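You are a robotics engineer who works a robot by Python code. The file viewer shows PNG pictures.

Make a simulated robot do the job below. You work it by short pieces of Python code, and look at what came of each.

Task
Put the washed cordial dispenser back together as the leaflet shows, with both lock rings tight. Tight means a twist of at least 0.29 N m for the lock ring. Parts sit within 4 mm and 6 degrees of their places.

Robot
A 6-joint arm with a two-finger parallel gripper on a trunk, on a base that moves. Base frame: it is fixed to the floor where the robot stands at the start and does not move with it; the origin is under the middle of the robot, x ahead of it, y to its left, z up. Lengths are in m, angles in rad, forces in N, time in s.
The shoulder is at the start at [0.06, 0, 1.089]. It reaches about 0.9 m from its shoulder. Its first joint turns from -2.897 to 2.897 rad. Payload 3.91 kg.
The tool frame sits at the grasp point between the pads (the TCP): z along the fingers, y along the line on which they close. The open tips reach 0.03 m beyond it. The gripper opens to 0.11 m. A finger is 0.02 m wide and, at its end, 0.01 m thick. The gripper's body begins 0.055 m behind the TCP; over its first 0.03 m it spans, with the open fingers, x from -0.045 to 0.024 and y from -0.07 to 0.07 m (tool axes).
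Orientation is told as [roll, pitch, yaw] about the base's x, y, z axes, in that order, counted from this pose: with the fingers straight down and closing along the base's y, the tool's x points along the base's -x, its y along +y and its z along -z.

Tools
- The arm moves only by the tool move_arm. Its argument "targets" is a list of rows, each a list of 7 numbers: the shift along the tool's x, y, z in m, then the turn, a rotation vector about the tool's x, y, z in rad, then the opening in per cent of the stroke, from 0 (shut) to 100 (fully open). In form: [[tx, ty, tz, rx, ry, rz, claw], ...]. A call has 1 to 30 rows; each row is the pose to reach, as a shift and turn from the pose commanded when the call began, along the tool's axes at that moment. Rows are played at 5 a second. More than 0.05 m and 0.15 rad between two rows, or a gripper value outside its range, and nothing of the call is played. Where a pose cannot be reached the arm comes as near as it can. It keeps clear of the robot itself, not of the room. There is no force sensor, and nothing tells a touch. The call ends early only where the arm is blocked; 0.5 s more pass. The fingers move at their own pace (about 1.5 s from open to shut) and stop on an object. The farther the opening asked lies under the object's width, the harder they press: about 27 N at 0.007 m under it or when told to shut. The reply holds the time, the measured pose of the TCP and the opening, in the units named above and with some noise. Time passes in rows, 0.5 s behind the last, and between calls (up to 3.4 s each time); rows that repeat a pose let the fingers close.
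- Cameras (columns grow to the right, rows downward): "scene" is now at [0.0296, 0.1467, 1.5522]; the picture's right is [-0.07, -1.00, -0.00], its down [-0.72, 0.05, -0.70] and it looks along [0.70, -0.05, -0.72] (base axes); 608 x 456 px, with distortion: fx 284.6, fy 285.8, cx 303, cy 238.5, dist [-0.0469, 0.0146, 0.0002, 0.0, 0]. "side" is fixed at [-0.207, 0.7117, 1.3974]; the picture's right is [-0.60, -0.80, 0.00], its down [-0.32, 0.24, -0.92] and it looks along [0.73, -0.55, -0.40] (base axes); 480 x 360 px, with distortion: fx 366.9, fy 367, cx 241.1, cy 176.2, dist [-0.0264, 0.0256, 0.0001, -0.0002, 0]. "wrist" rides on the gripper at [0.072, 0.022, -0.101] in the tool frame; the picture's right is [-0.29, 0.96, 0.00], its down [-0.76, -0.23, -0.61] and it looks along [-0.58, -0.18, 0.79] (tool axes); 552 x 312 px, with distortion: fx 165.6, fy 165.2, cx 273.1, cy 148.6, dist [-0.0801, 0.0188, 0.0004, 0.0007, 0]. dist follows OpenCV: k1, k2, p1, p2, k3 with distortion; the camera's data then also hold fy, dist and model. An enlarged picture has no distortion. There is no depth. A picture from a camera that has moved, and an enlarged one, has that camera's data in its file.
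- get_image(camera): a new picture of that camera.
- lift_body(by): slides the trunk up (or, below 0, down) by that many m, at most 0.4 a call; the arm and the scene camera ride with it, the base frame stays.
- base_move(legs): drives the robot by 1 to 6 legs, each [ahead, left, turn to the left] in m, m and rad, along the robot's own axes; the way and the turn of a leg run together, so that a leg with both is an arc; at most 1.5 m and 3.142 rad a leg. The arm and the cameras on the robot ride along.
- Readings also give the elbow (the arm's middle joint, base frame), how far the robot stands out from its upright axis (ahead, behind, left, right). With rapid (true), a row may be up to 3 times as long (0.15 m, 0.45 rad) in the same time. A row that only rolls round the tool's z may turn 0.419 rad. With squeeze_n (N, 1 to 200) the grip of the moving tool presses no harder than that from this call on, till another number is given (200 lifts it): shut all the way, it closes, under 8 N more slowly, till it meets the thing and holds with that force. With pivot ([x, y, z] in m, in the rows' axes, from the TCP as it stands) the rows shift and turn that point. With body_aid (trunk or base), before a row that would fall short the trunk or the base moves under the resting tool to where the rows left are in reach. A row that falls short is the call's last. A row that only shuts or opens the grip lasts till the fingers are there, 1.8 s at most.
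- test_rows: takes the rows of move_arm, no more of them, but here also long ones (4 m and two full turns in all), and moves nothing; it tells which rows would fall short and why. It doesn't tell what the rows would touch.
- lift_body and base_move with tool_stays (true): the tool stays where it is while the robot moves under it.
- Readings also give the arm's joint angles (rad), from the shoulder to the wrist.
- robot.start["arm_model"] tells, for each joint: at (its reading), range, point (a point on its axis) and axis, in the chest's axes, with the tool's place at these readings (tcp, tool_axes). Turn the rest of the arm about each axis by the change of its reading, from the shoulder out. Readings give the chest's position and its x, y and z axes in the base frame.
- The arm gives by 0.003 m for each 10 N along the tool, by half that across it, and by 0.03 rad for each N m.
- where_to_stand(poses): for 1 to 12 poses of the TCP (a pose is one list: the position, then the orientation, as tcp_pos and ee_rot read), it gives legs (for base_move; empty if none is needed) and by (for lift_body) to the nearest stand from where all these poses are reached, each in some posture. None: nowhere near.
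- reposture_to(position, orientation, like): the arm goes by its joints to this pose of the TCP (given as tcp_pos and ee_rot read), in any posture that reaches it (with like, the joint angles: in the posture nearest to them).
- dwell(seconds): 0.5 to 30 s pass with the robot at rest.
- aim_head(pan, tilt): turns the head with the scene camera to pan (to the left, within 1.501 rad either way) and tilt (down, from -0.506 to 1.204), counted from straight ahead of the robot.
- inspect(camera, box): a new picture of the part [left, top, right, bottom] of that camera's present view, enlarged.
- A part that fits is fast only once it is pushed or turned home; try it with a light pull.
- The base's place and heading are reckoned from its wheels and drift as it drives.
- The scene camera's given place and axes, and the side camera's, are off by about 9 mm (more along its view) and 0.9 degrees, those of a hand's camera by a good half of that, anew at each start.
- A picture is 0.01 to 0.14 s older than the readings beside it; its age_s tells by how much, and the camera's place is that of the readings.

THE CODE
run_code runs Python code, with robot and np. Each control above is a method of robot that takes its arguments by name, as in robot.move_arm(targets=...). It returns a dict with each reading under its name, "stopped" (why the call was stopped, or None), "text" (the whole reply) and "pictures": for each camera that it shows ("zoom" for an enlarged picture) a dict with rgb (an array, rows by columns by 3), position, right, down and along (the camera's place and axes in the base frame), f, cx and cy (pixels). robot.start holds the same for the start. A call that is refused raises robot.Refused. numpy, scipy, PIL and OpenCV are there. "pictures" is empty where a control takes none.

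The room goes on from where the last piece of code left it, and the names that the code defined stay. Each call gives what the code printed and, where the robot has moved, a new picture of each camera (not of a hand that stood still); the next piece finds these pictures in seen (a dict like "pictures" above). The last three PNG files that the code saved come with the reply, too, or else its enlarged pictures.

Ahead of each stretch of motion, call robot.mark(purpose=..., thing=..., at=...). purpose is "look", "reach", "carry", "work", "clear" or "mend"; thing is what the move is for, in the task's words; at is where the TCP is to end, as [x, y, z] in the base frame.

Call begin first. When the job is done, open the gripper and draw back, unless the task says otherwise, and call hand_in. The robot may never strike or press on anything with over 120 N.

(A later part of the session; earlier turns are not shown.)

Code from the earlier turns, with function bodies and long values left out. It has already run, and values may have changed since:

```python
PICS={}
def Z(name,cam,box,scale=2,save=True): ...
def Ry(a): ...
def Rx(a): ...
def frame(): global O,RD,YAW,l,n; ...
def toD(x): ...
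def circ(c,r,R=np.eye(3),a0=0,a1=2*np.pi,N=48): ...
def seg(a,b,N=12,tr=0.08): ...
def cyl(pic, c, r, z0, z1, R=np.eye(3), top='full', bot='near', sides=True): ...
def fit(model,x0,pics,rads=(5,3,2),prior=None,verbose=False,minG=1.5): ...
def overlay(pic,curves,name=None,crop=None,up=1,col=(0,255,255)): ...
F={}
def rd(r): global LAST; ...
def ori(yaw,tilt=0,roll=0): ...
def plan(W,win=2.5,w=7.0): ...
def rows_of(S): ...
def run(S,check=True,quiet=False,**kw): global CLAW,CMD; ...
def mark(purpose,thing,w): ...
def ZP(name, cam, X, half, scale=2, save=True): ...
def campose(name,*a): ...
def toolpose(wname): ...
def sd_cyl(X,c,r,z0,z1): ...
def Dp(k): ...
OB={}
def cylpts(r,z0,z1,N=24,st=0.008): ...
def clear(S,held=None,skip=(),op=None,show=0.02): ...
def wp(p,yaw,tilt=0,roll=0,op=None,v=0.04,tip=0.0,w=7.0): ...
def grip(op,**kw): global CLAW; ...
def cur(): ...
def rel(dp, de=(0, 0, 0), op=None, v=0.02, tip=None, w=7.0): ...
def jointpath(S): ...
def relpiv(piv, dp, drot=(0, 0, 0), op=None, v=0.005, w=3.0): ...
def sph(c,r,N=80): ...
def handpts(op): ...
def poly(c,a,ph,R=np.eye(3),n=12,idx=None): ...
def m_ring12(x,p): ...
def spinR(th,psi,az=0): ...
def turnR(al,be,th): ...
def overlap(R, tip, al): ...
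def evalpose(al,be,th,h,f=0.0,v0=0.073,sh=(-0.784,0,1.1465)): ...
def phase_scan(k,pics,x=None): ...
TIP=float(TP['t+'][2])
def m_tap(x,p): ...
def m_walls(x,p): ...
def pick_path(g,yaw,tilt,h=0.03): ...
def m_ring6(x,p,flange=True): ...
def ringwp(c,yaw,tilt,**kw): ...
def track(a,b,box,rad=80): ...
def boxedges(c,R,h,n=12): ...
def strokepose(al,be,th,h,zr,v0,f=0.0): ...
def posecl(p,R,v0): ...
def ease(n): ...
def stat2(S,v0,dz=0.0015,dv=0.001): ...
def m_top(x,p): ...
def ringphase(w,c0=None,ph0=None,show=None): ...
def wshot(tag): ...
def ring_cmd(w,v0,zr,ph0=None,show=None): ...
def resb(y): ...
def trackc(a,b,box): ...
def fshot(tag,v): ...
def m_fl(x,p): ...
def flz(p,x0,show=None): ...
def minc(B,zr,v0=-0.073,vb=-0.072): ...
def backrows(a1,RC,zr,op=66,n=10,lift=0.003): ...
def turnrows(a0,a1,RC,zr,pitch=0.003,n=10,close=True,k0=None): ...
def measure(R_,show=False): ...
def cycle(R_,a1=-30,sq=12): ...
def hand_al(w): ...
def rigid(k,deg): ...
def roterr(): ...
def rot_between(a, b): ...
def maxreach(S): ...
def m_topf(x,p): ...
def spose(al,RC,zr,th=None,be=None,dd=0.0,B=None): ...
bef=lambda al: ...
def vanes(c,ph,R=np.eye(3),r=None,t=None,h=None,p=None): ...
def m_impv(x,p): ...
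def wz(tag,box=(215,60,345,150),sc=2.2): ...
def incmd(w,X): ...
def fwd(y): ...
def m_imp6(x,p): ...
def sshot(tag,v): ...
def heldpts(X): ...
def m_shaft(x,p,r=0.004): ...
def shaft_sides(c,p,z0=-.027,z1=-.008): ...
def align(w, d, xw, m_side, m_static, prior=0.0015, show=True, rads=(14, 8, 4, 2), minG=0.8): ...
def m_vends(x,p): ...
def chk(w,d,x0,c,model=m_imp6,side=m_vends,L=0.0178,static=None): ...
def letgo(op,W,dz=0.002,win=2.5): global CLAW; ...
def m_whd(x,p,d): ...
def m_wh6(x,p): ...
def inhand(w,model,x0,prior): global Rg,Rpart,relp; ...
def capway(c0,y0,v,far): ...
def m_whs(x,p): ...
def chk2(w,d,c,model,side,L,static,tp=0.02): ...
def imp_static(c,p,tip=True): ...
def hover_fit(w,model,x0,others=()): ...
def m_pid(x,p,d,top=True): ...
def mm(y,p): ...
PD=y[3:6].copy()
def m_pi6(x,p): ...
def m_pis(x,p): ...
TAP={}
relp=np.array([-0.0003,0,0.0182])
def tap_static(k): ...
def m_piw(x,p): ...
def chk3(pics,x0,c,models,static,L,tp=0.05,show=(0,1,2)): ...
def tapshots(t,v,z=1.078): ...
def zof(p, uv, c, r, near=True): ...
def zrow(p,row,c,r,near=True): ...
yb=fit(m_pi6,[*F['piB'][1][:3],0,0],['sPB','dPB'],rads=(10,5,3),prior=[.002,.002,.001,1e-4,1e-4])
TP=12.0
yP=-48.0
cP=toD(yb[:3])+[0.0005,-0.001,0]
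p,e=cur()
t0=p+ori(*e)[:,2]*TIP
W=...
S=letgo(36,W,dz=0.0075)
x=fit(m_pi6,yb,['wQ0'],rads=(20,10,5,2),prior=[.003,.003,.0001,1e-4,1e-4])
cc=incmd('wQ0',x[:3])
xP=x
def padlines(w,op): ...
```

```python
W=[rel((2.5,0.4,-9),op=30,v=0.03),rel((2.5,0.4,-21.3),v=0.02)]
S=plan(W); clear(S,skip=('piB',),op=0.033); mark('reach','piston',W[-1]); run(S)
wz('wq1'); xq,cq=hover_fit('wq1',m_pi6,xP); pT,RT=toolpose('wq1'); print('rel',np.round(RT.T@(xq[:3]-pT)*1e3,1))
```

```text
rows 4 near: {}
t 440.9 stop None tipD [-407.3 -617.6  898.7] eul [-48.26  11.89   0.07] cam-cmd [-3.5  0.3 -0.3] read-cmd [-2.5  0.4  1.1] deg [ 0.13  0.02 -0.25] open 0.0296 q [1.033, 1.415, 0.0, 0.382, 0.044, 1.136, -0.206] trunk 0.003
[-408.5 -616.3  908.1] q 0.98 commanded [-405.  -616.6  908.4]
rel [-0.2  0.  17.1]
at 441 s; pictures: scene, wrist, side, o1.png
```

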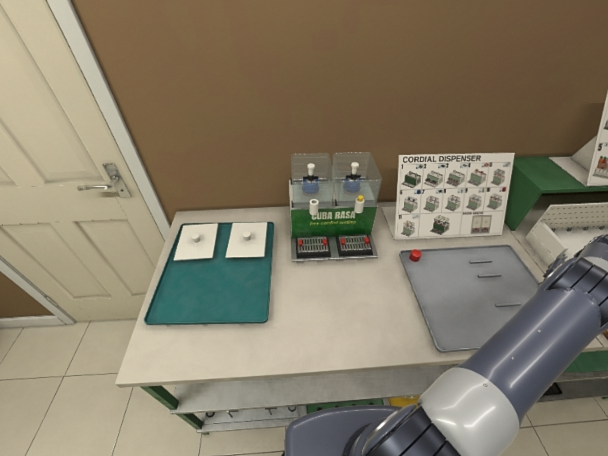

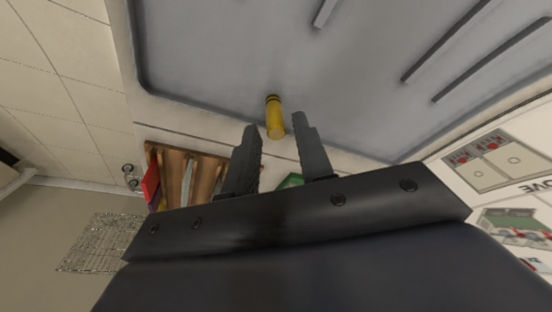

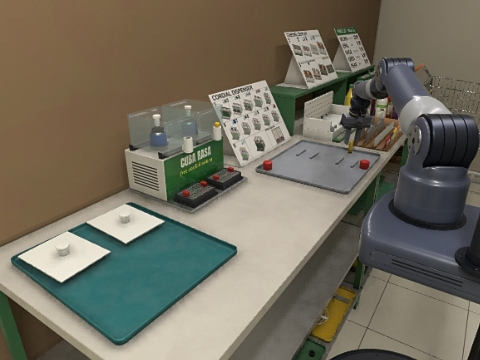

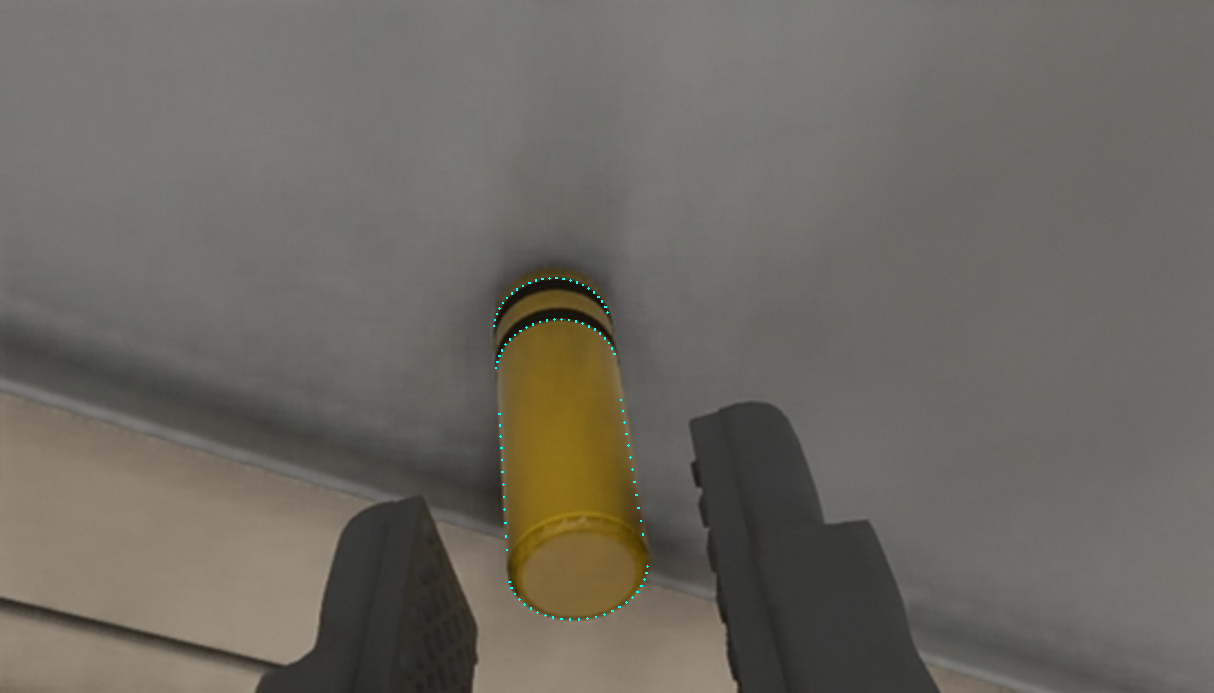

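```python
grip(0,squeeze_n=27)
wz('wq2'); xq2=inhand('wq2',m_piw,xq,[.002,.002,.0008,.02,.02])
OB.pop('piB',None)
tL=toD(TAP['L'][:3]); print(tL)
Hp=heldpts(cylpts(0.008,-0.053,0))
p,e=cur(); c0=p+ori(*e)@relp
W=[ringwp(c0+[0,0,0.05],yP,TP,v=0.08), ringwp(np.array([-0.33,-0.33,1.06]),-28,TP,v=0.2), ringwp(tL+[-0.060,-0.085,0.074],-6,TP,v=0.2), ringwp(tL+[-0.008,-0.008,0.072],0,TP,v=0.12), ringwp(tL+[-0.001,-0.001,0.066],0,TP,v=0.04), ringwp(tL+[-0.001,-0.001,0.0575],0,TP,v=0.02)]
S=plan(W); clear(S,held=Hp,op=0.016,show=0.04); print(maxreach(S)); print(robot.test_rows(targets=rows_of(S[:30]))['text'])
```

```text
t 441.7 stop None tipD [-407.8 -617.5  898.6] eul [-48.27  11.82   0.09] cam-cmd [-4.   0.4 -0.4] read-cmd [-2.8  0.5  1. ] deg [ 0.19  0.06 -0.25] open 0.0147 q [1.035, 1.415, 0.0, 0.384, 0.044, 1.138, -0.206] trunk 0.003
[-412.1 -610.5  914.1] tilt [-5.3 -3.1] q 0.67 relp [4.7 1.5 9.8] tip depth 15.5
[-0.1252  0.0728  1.0575]
rows 11 near: {'fing-trayrim': (np.float64(35.6), 0), 'fing-setR': (np.float64(38.0), 8), 'fing-setL': (np.float64(3.8), 10), 'held-table': (np.float64(12.1), 0), 'held-trayrim': (np.float64(26.2), 0), 'held-setL': (np.float64(3.2), 10)}
0.6768
every row is in reach
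at 442 s; pictures: scene, wrist, side, o1.png
```

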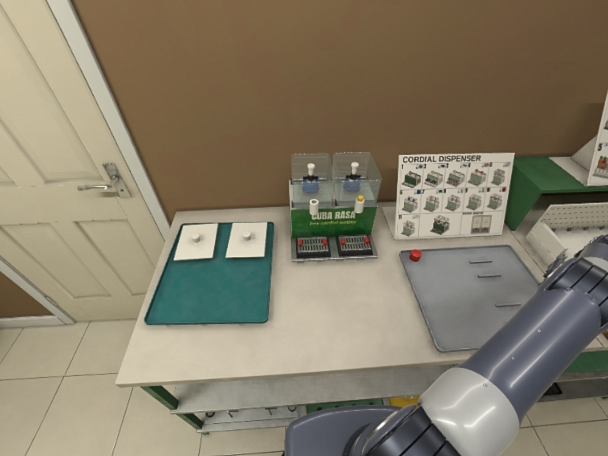

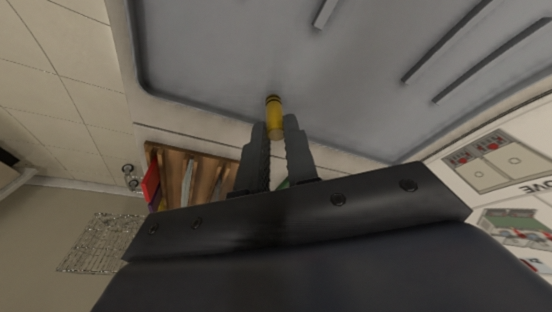

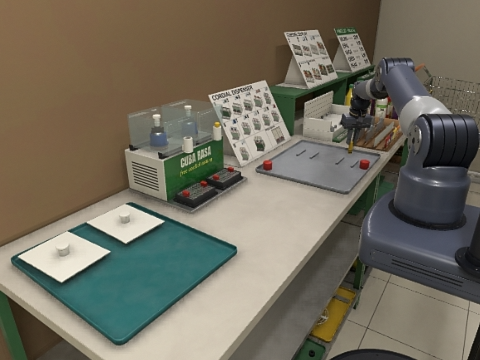

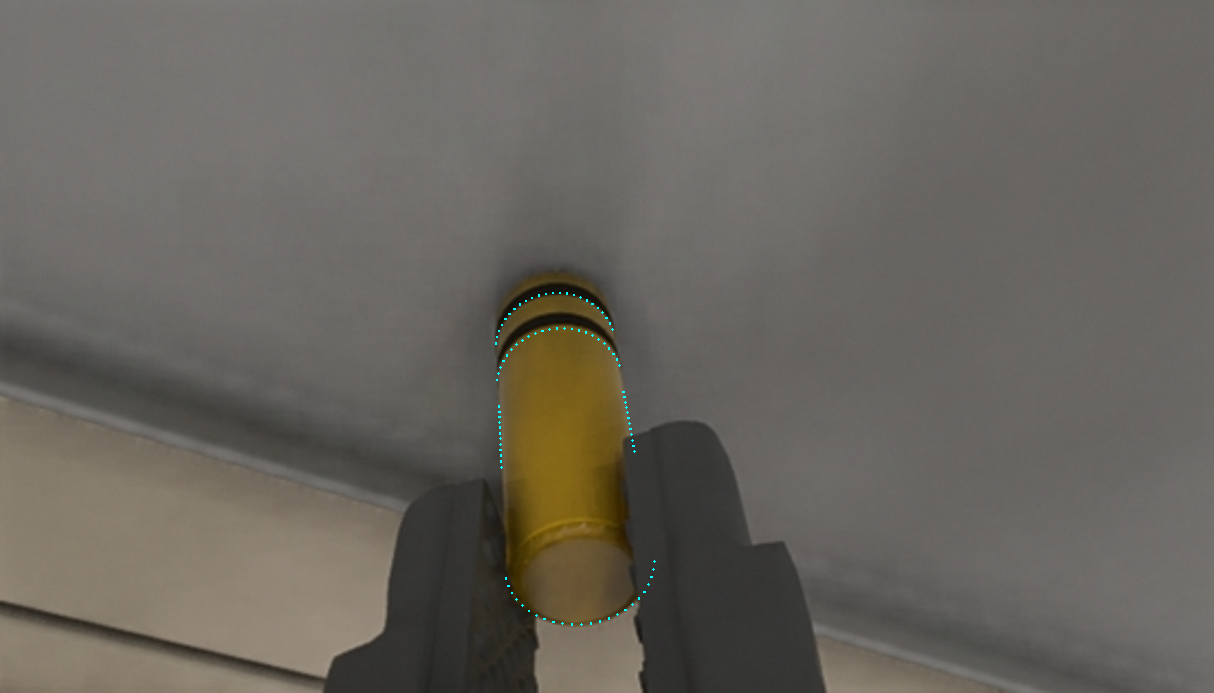

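```python
pT1,RT1=toolpose('wq1'); pT,RT=toolpose('wq2'); r1=RT1.T@(xq[:3]-pT1)
def m_pig(x,p):
    R=Rx(x[3])@Ry(x[4]); r,z1,z2=PD
    o=campose(p)[0]; a=np.arctan2(*(o-x[:3])[1::-1])
    far=[x[:3]+circ([0,0,-.0008],r,a0=a+np.pi-0.9,a1=a+np.pi+0.9,N=16)@R.T]
    return cyl(p,x[:3],r,-.036,-.022,R,top=None,bot=None)+far+cyl(p,x[:3],r+.0002,-z2,-z1,R,top='near',bot='near',sides=False)
x0=np.r_[pT+RT@(r1+[-0.0003,0,0]),0,0]
x=fit(m_pig,x0,['wq2'],rads=(3,2,2),prior=[.0005,.0005,.0003,.01,.01]); relp=RT.T@(x[:3]-pT); Rg=RD.T@RT; Rpart=RT.T@Rx(x[-2])@Ry(x[-1])
print(np.round(toD(x[:3])*1e3,1),np.degrees(RD.T@[x[3],x[4],0]),fit.q,np.round(relp*1e3,2)); overlay('wq2',m_pig(x,'wq2'),'o1')
Hp=heldpts(cylpts(0.008,-0.053,0))
p,e=cur(); c0=p+ori(*e)@relp
W=[ringwp(c0+[0,0,0.05],yP,TP,v=0.08), ringwp(np.array([-0.33,-0.33,1.06]),-28,TP,v=0.2), ringwp(tL+[-0.060,-0.085,0.074],-6,TP,v=0.2), ringwp(tL+[-0.008,-0.008,0.072],0,TP,v=0.12), ringwp(tL+[-0.001,-0.001,0.066],0,TP,v=0.04), ringwp(tL+[-0.001,-0.001,0.0575],0,TP,v=0.02)]
S=plan(W,w=7); clear(S,held=Hp,op=0.016,show=0.04); print(maxreach(S)); print(robot.test_rows(targets=rows_of(S[:30]))['text'])
for k,cl in S: print(np.round(k[:3]*1e3),np.round(k[3:]))
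```

```text
[-409.  -616.5  908.6] [ 0.3338 -0.4023  0.    ] 0.946236559139785 [-0.61 -0.21 16.61]
rows 11 near: {'fing-trayrim': (np.float64(35.6), 0), 'fing-setL': (np.float64(10.4), 10), 'held-table': (np.float64(6.6), 0), 'held-trayrim': (np.float64(20.1), 0), 'held-setL': (np.float64(3.2), 10)}
0.6767
every row is in reach
[-407. -611.  940.] [-48.  12.   0.]
[-398. -577.  970.] [-45.  12.   0.]
[-380. -508. 1011.] [-41.  12.   0.]
[-354. -412. 1045.] [-34.  12.   0.]
[-322. -314. 1075.] [-27.  12.   0.]
[-283. -217. 1101.] [-20.  12.   0.]
[-238. -119. 1122.] [-13.  12.   0.]
[-190.  -26. 1137.] [-7. 12.  0.]
[-153.   39. 1139.] [-2. 12.  0.]
[-133.   69. 1134.] [-0. 12.  0.]
[-130.   72. 1131.] [ 0. 12.  0.]
at 442 s; pictures: scene, wrist, side, o1.png
```

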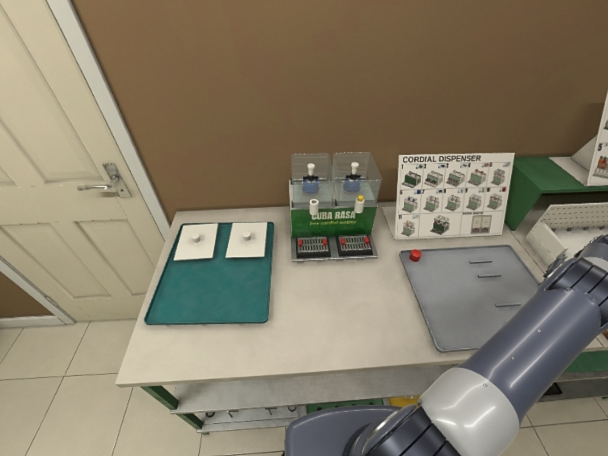

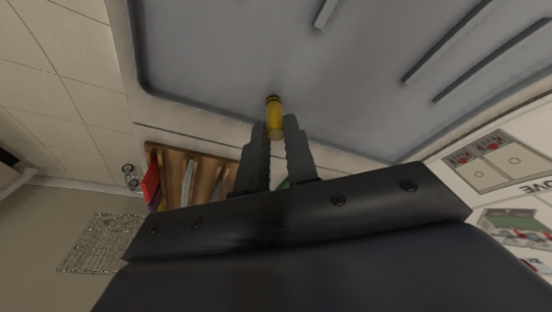

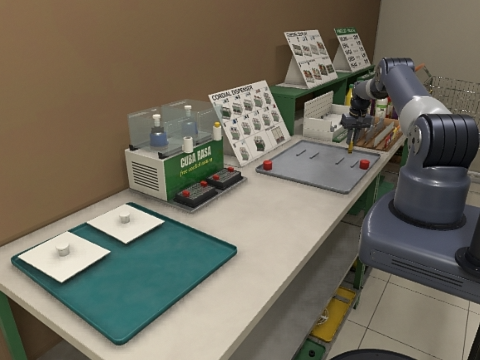

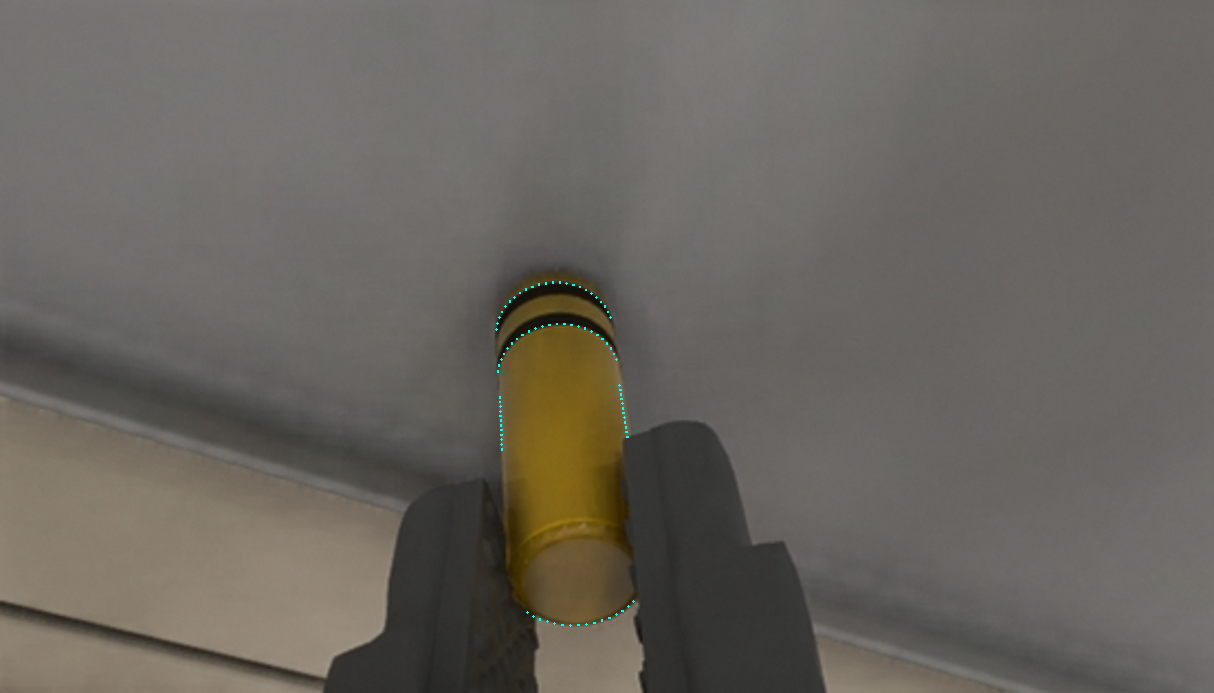

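```python
W=[ringwp(c0+[0,0,0.05],yP,TP,v=0.025), ringwp(np.array([-0.33,-0.33,1.06]),-28,TP,v=0.044), ringwp(tL+[-0.060,-0.085,0.074],-6,TP,v=0.044), ringwp(tL+[-0.008,-0.008,0.072],0,TP,v=0.035), ringwp(tL+[-0.001,-0.001,0.066],0,TP,v=0.01), ringwp(tL+[-0.001,-0.001,0.0578],0,TP,v=0.006)]
S=plan(W); clear(S,held=Hp,op=0.016,show=0.04); print(maxreach(S))
mark('carry','piston',W[-1]); run(S)
pp=tapshots('L1',0.0728); pT,RT=toolpose(pp[0]); Q=RT@Rpart; ax=Q[:,2]; x0=np.r_[pT+RT@relp,-ax[1],ax[0]]
yL,oL=chk3(pp,x0,TAP['L'][:3],[m_pig,m_pis,m_piw],tap_static('L'),0.052)
```

```text
rows 25 near: {'fing-trayrim': (np.float64(30.9), 0), 'fing-setL': (np.float64(10.4), 24), 'held-table': (np.float64(1.9), 0), 'held-trayrim': (np.float64(18.4), 0), 'held-setL': (np.float64(3.5), 24)}
0.6792
t 447.5 stop None tipD [-123.8   72.8 1104.5] eul [-0.47 12.14  0.04] cam-cmd [ 0.8  0.9 -0.3] read-cmd [-0.6  0.3 -0.8] deg [ 0.04 -0.14 -0.46] open 0.0147 q [-0.115, 0.958, 0.0, 0.668, -0.024, 1.304, 0.127] trunk 0.003
top [-125.5   73.2 1114. ] tilt [ 0.23 -0.49] shifts [-0.  -0.3  0.4] [ 0.3 -0.  -0. ] q 0.88
bottom - target [0.14 0.64 4.57]
at 448 s; pictures: scene, wrist, side, o1.png, o2.png, o3.png
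```

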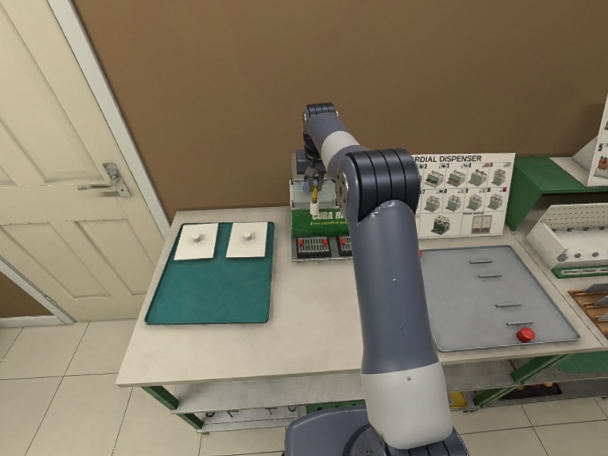

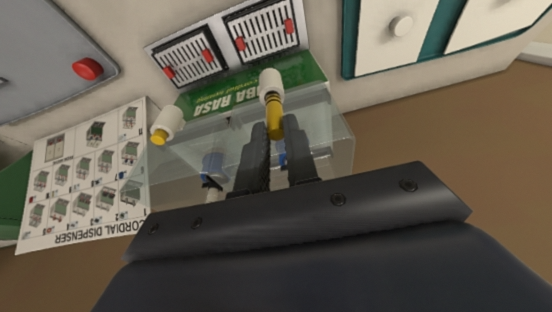

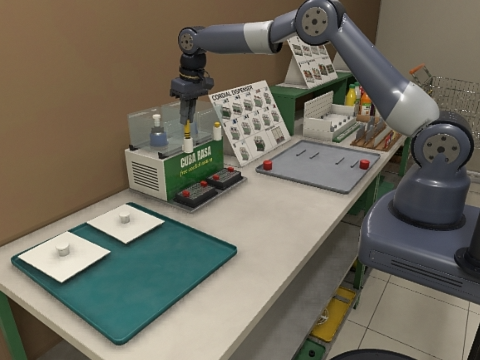

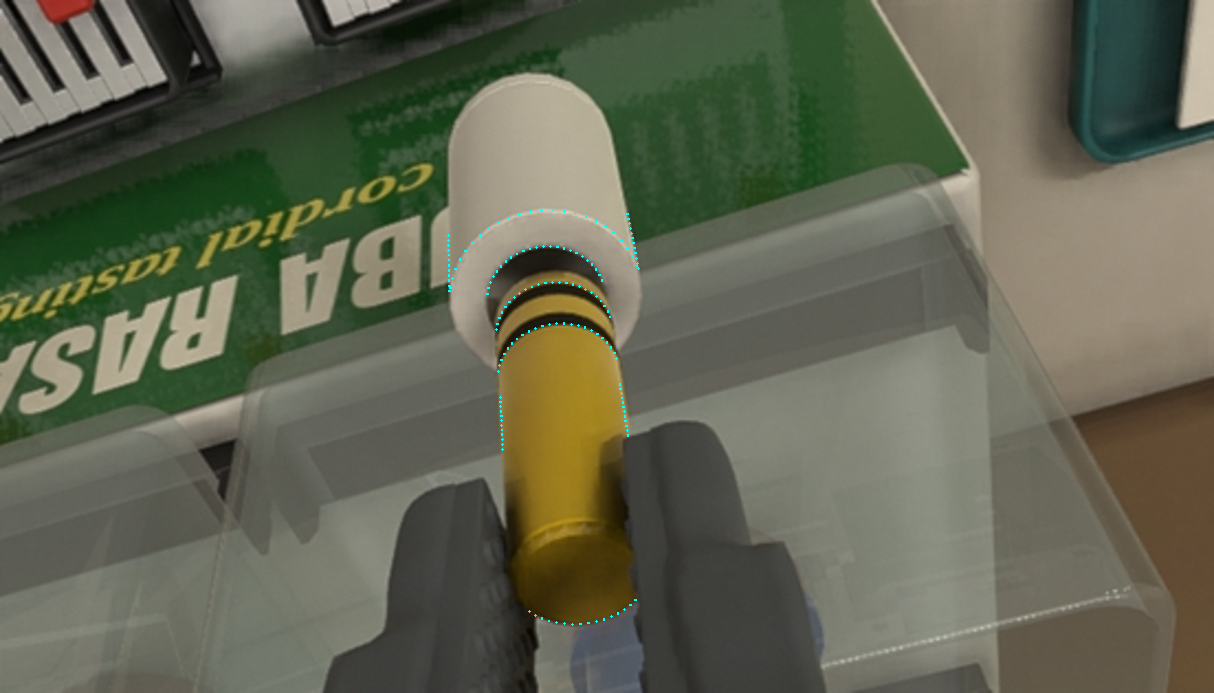

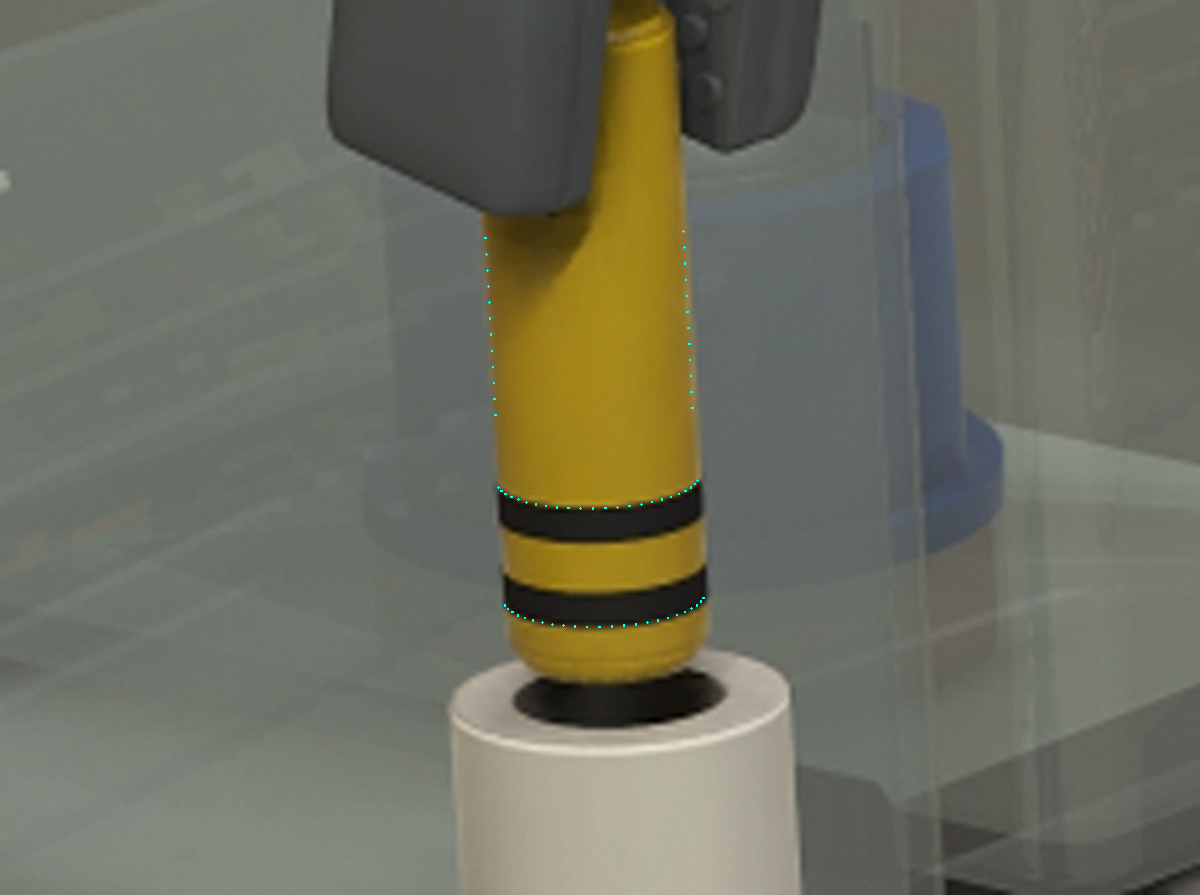

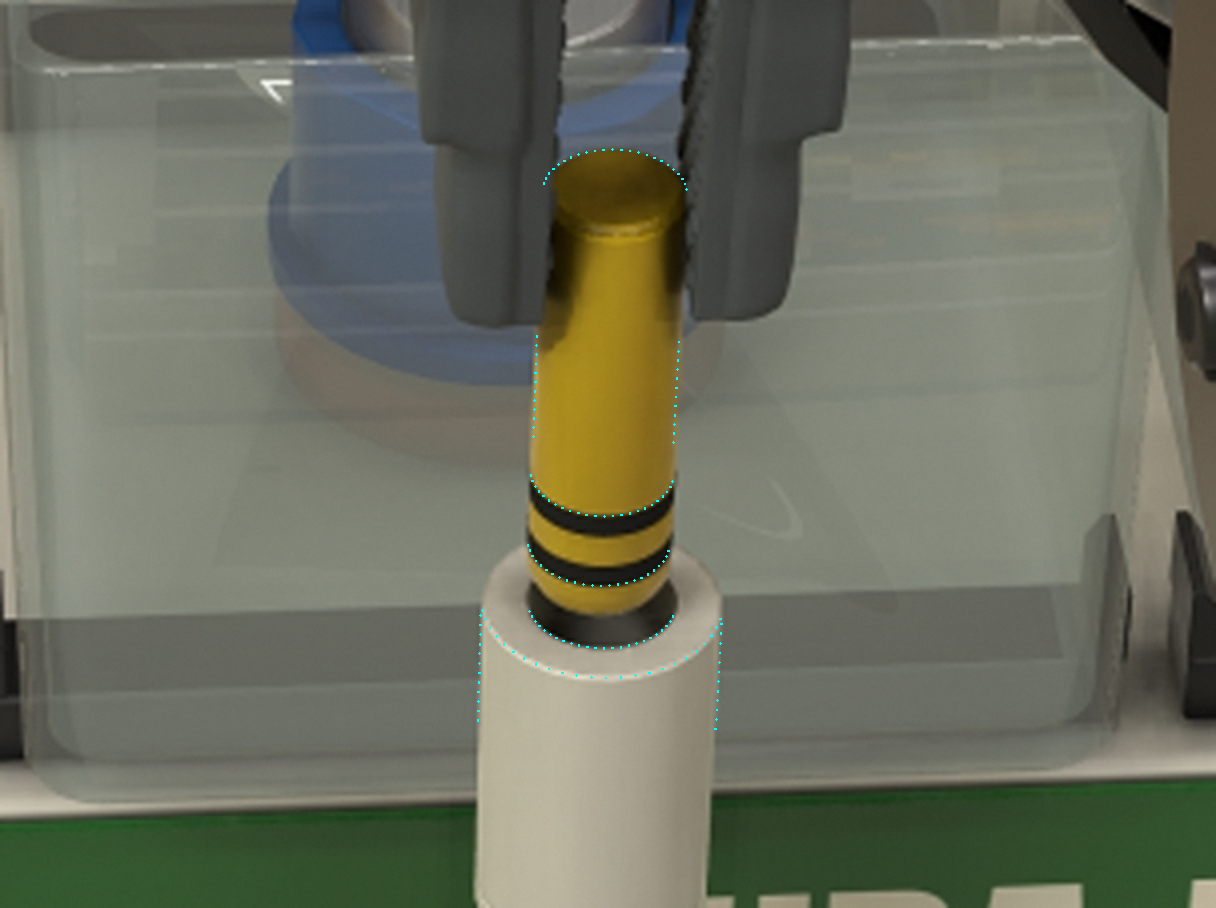

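```python
bot=toD(yL[:3])+[0,0,-0.052]
W=[relpiv(bot,(-0.2,-0.6,-2.5),(0,0.4,-0.2),v=0.003),relpiv(bot,(-0.2,-0.6,-16),(0,0.4,-0.2),v=0.005)]
S=plan(W); mark('carry','piston',W[-1]); run(S)
pp=tapshots('L2',0.0728,1.07); pT,RT=toolpose(pp[0]); Q=RT@Rpart; ax=Q[:,2]; x0=np.r_[pT+RT@relp,-ax[1],ax[0]]
def m_piu(x,p):
    R=Rx(x[3])@Ry(x[4]); r=PD[0]; o=campose(p)[0]; a=np.arctan2(*(o-x[:3])[1::-1])
    far=[x[:3]+circ([0,0,-.0008],r,a0=a+np.pi-0.9,a1=a+np.pi+0.9,N=16)@R.T] if PICS[p]['cam']!='side' else []
    return cyl(p,x[:3],r,-.036,-.022,R,top=None,bot=None)+far
yL,oL=chk3(pp,x0,TAP['L'][:3],[m_piu]*3,tap_static('L'),0.052,tp=0.02)
```

```text
t 448.8 stop None tipD [-123.2   70.8 1101.8] eul [-0.29 12.42 -0.55] cam-cmd [ 1.  -0.5 13. ] read-cmd [-0.6  0.8 13. ] deg [-0.34 -0.82 -0.41] open 0.0147 q [-0.117, 0.965, 0.0, 0.668, -0.035, 1.293, 0.131] trunk 0.003
top [-125.8   71.8 1110.7] tilt [-0.64 -0.64] shifts [ 0.6 -0.7  1.5] [0.1 0.1 0.1] q 0.84
bottom - target [-0.09 -1.58  1.19]
at 449 s; pictures: scene, wrist, side, o1.png, o2.png, o3.png
```

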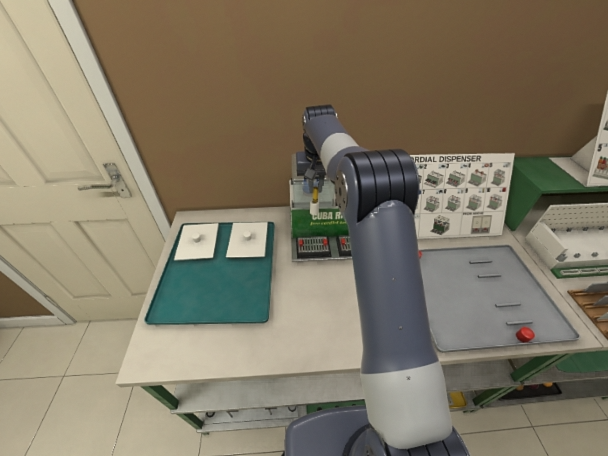

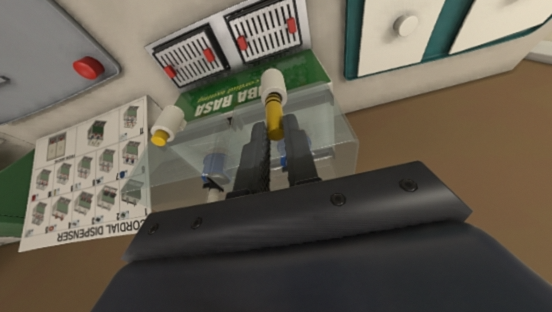

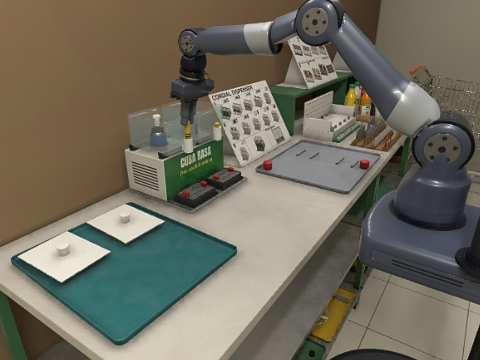

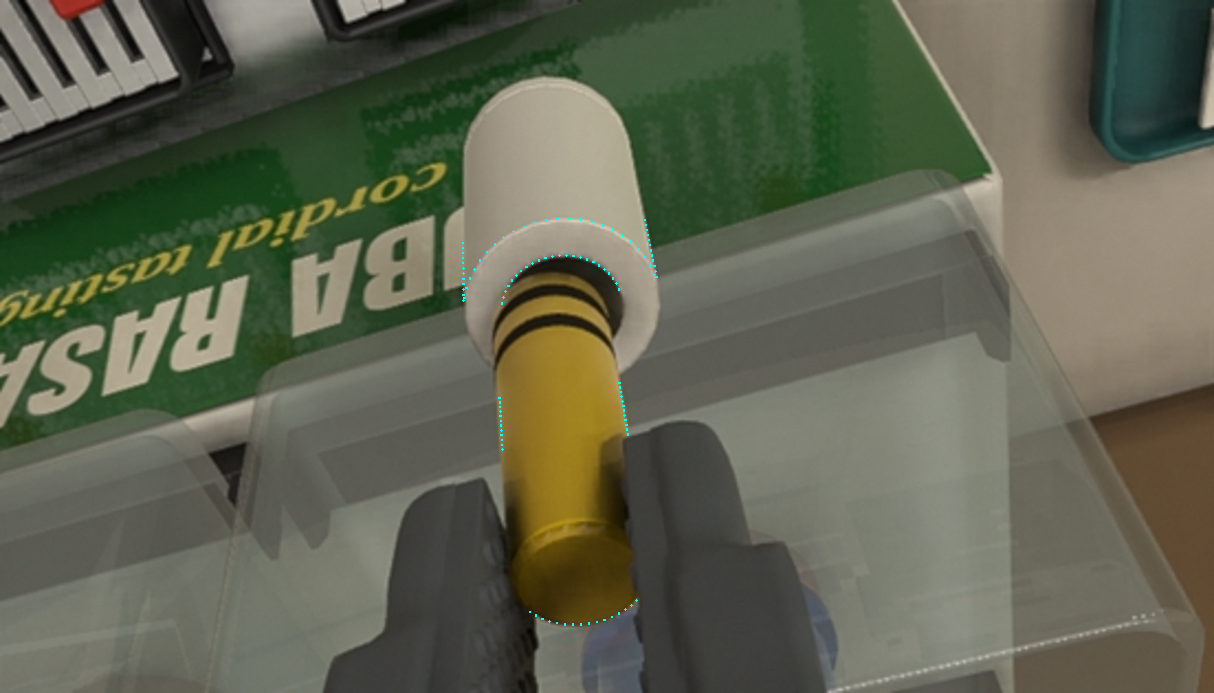

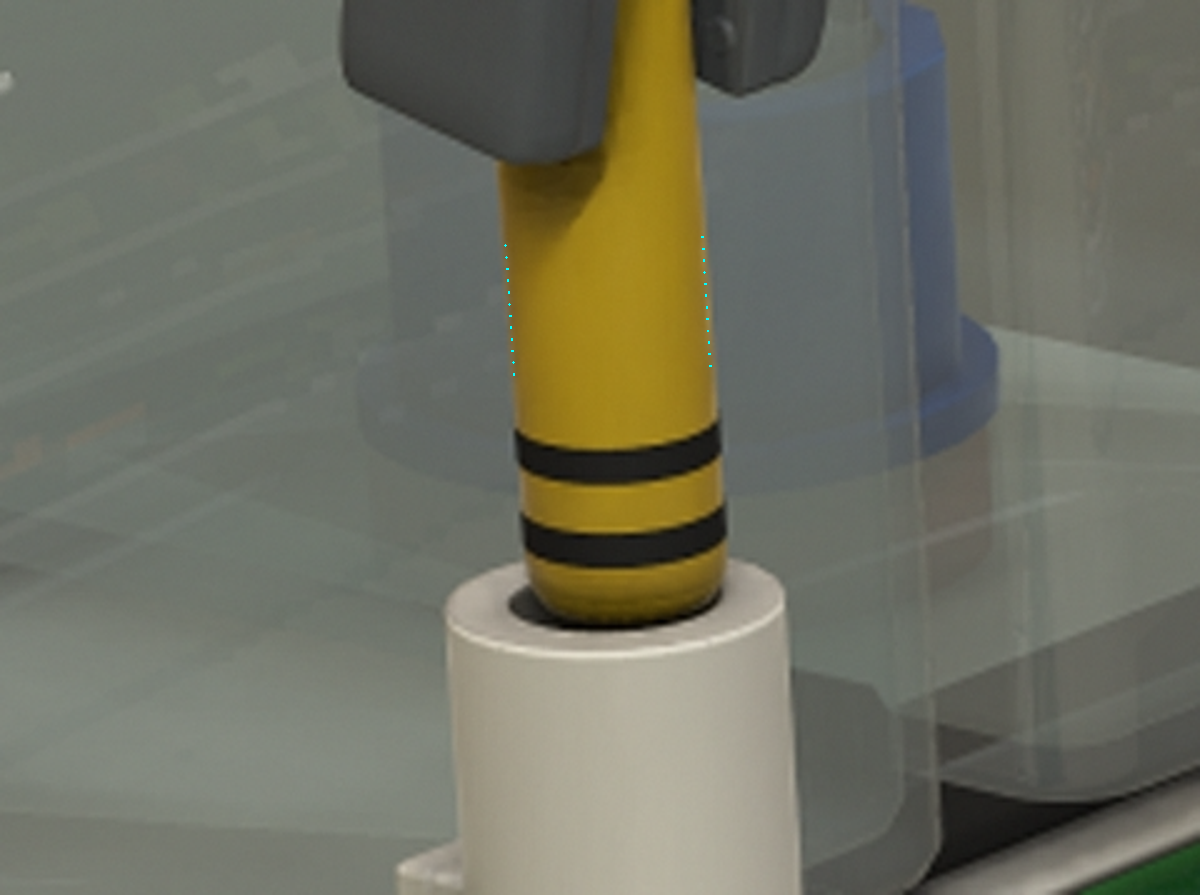

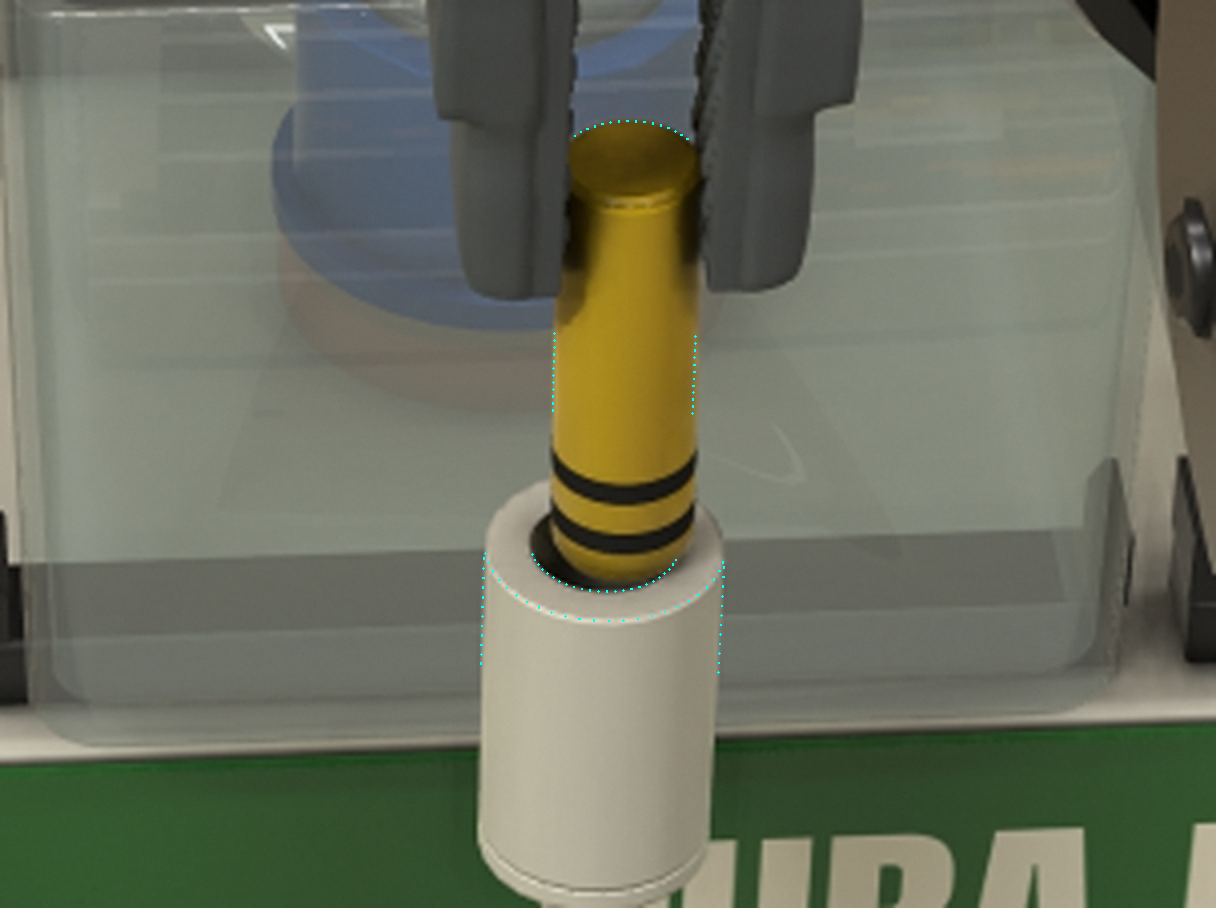

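```python
W=[rel((0,0.2,11),v=0.008),rel((0,1.2,14.0),v=0.003)]
S=plan(W); mark('mend','piston',W[-1]); run(S)
pp=tapshots('L3',0.0728,1.075); pT,RT=toolpose(pp[0]); Q=RT@Rpart; ax=Q[:,2]; x0=np.r_[pT+RT@relp,-ax[1],ax[0]]
yL,oL=chk3(pp,x0,TAP['L'][:3],[m_pig,m_pis,m_pig],tap_static('L'),0.052,tp=0.02)
```

```text
t 450.2 stop None tipD [-123.7   72.4 1102.2] eul [-0.34 11.48 -0.45] cam-cmd [ 1.  -0.2 -0.6] read-cmd [ 0.4  1.3 -0.3] deg [-0.24  0.12 -0.43] open 0.0147 q [-0.12, 0.969, 0.0, 0.651, -0.033, 1.321, 0.131] trunk 0.003
top [-125.6   73.3 1112.1] tilt [-1.24  0.24] shifts [ 0.5 -0.6  0.1] [0.1 0.2 0.2] q 0.88
bottom - target [-0.71 -0.58  2.66]
at 450 s; pictures: scene, wrist, side, o1.png, o2.png, o3.png
```

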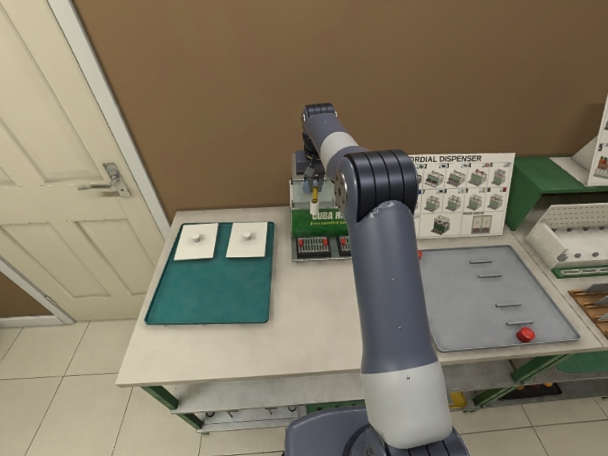

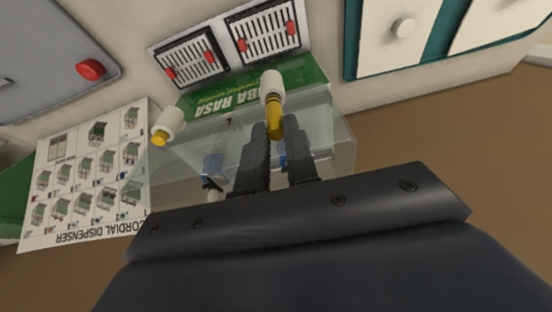

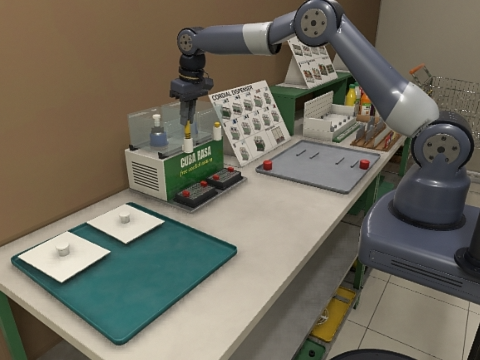

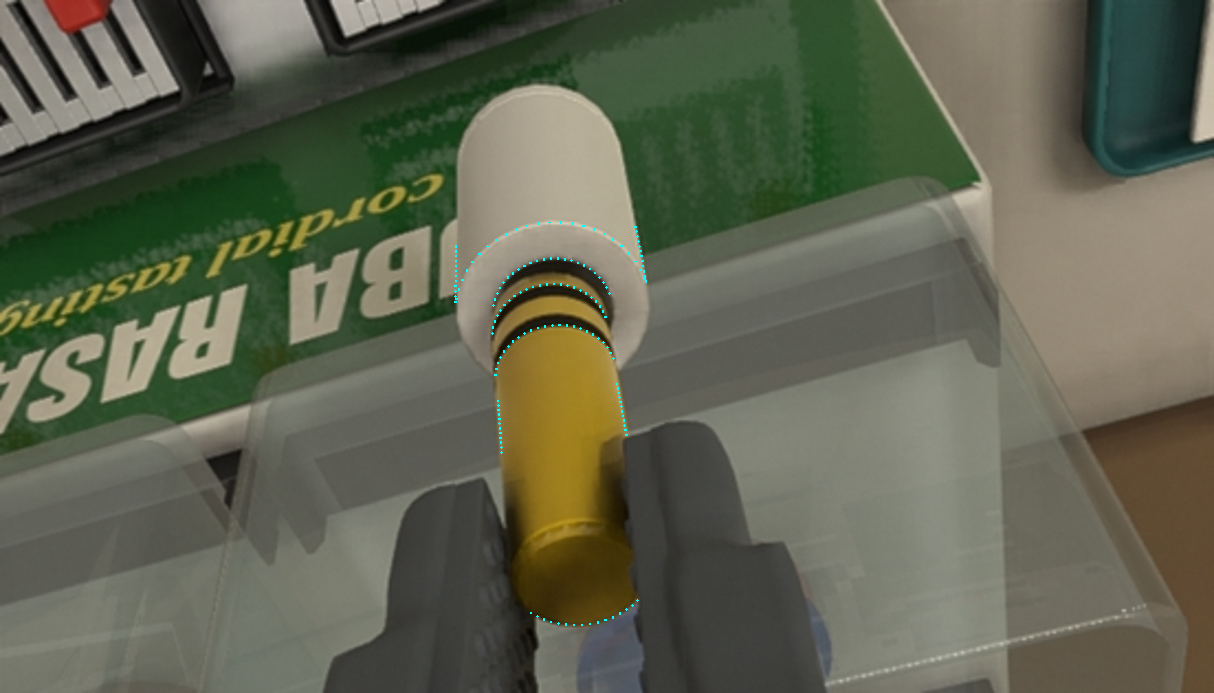

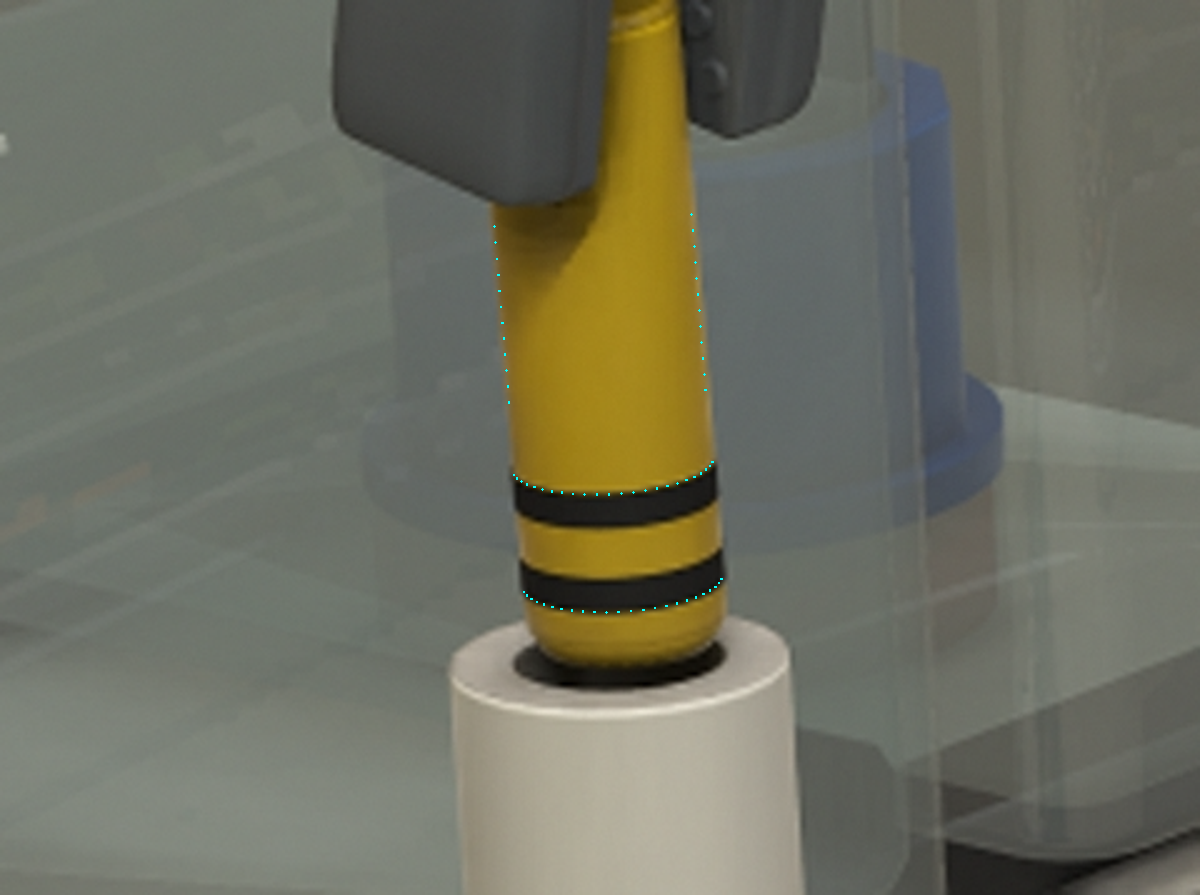

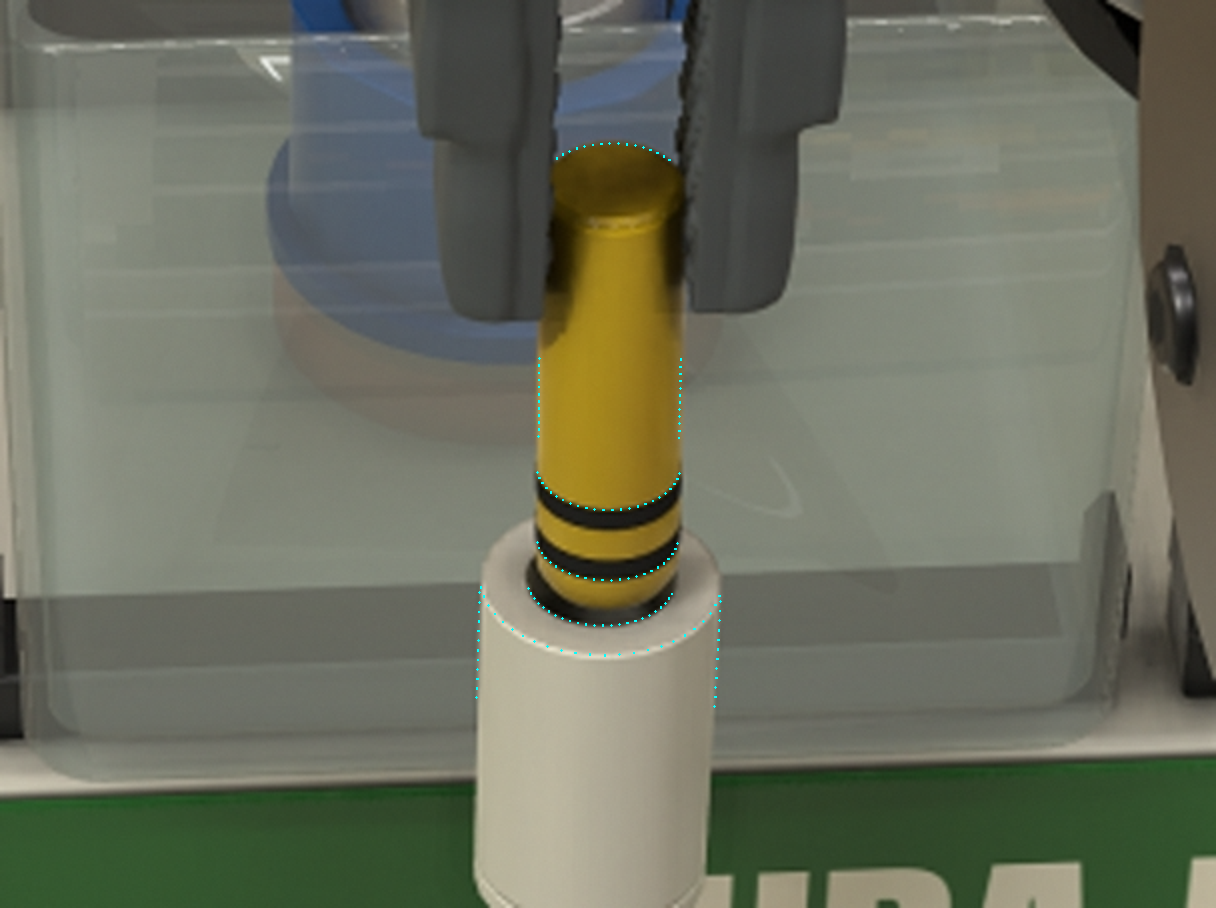

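```python
W=[rel((0.5,0.55,-0.8),v=0.001),rel((0.5,0.55,-6.5),v=0.003)]
S=plan(W,win=1.5); mark('carry','piston',W[-1]); run(S)
pp=tapshots('L4',0.0728,1.072); pT,RT=toolpose(pp[0]); Q=RT@Rpart; ax=Q[:,2]; x0=np.r_[pT+RT@relp,-ax[1],ax[0]]
yL,oL=chk3(pp,x0,TAP['L'][:3],[m_piu]*3,tap_static('L'),0.052,tp=0.02)
```

```text
t 451.5 stop None tipD [-124.5   75.  1095.1] eul [-0.37 11.56 -0.53] cam-cmd [-0.4  1.9 -1.1] read-cmd [ 0.1  1.4 -1.4] deg [-0.31  0.05 -0.48] open 0.0147 q [-0.122, 0.972, 0.0, 0.667, -0.037, 1.3, 0.134] trunk 0.003
top [-125.6   74.1 1105. ] tilt [-1.    0.46] shifts [-0.4  1.3  0.3] [ 0.2 -0.1  0.1] q 0.84
bottom - target [-0.86  0.42 -4.47]
at 452 s; pictures: scene, wrist, side, o1.png, o2.png, o3.png
```

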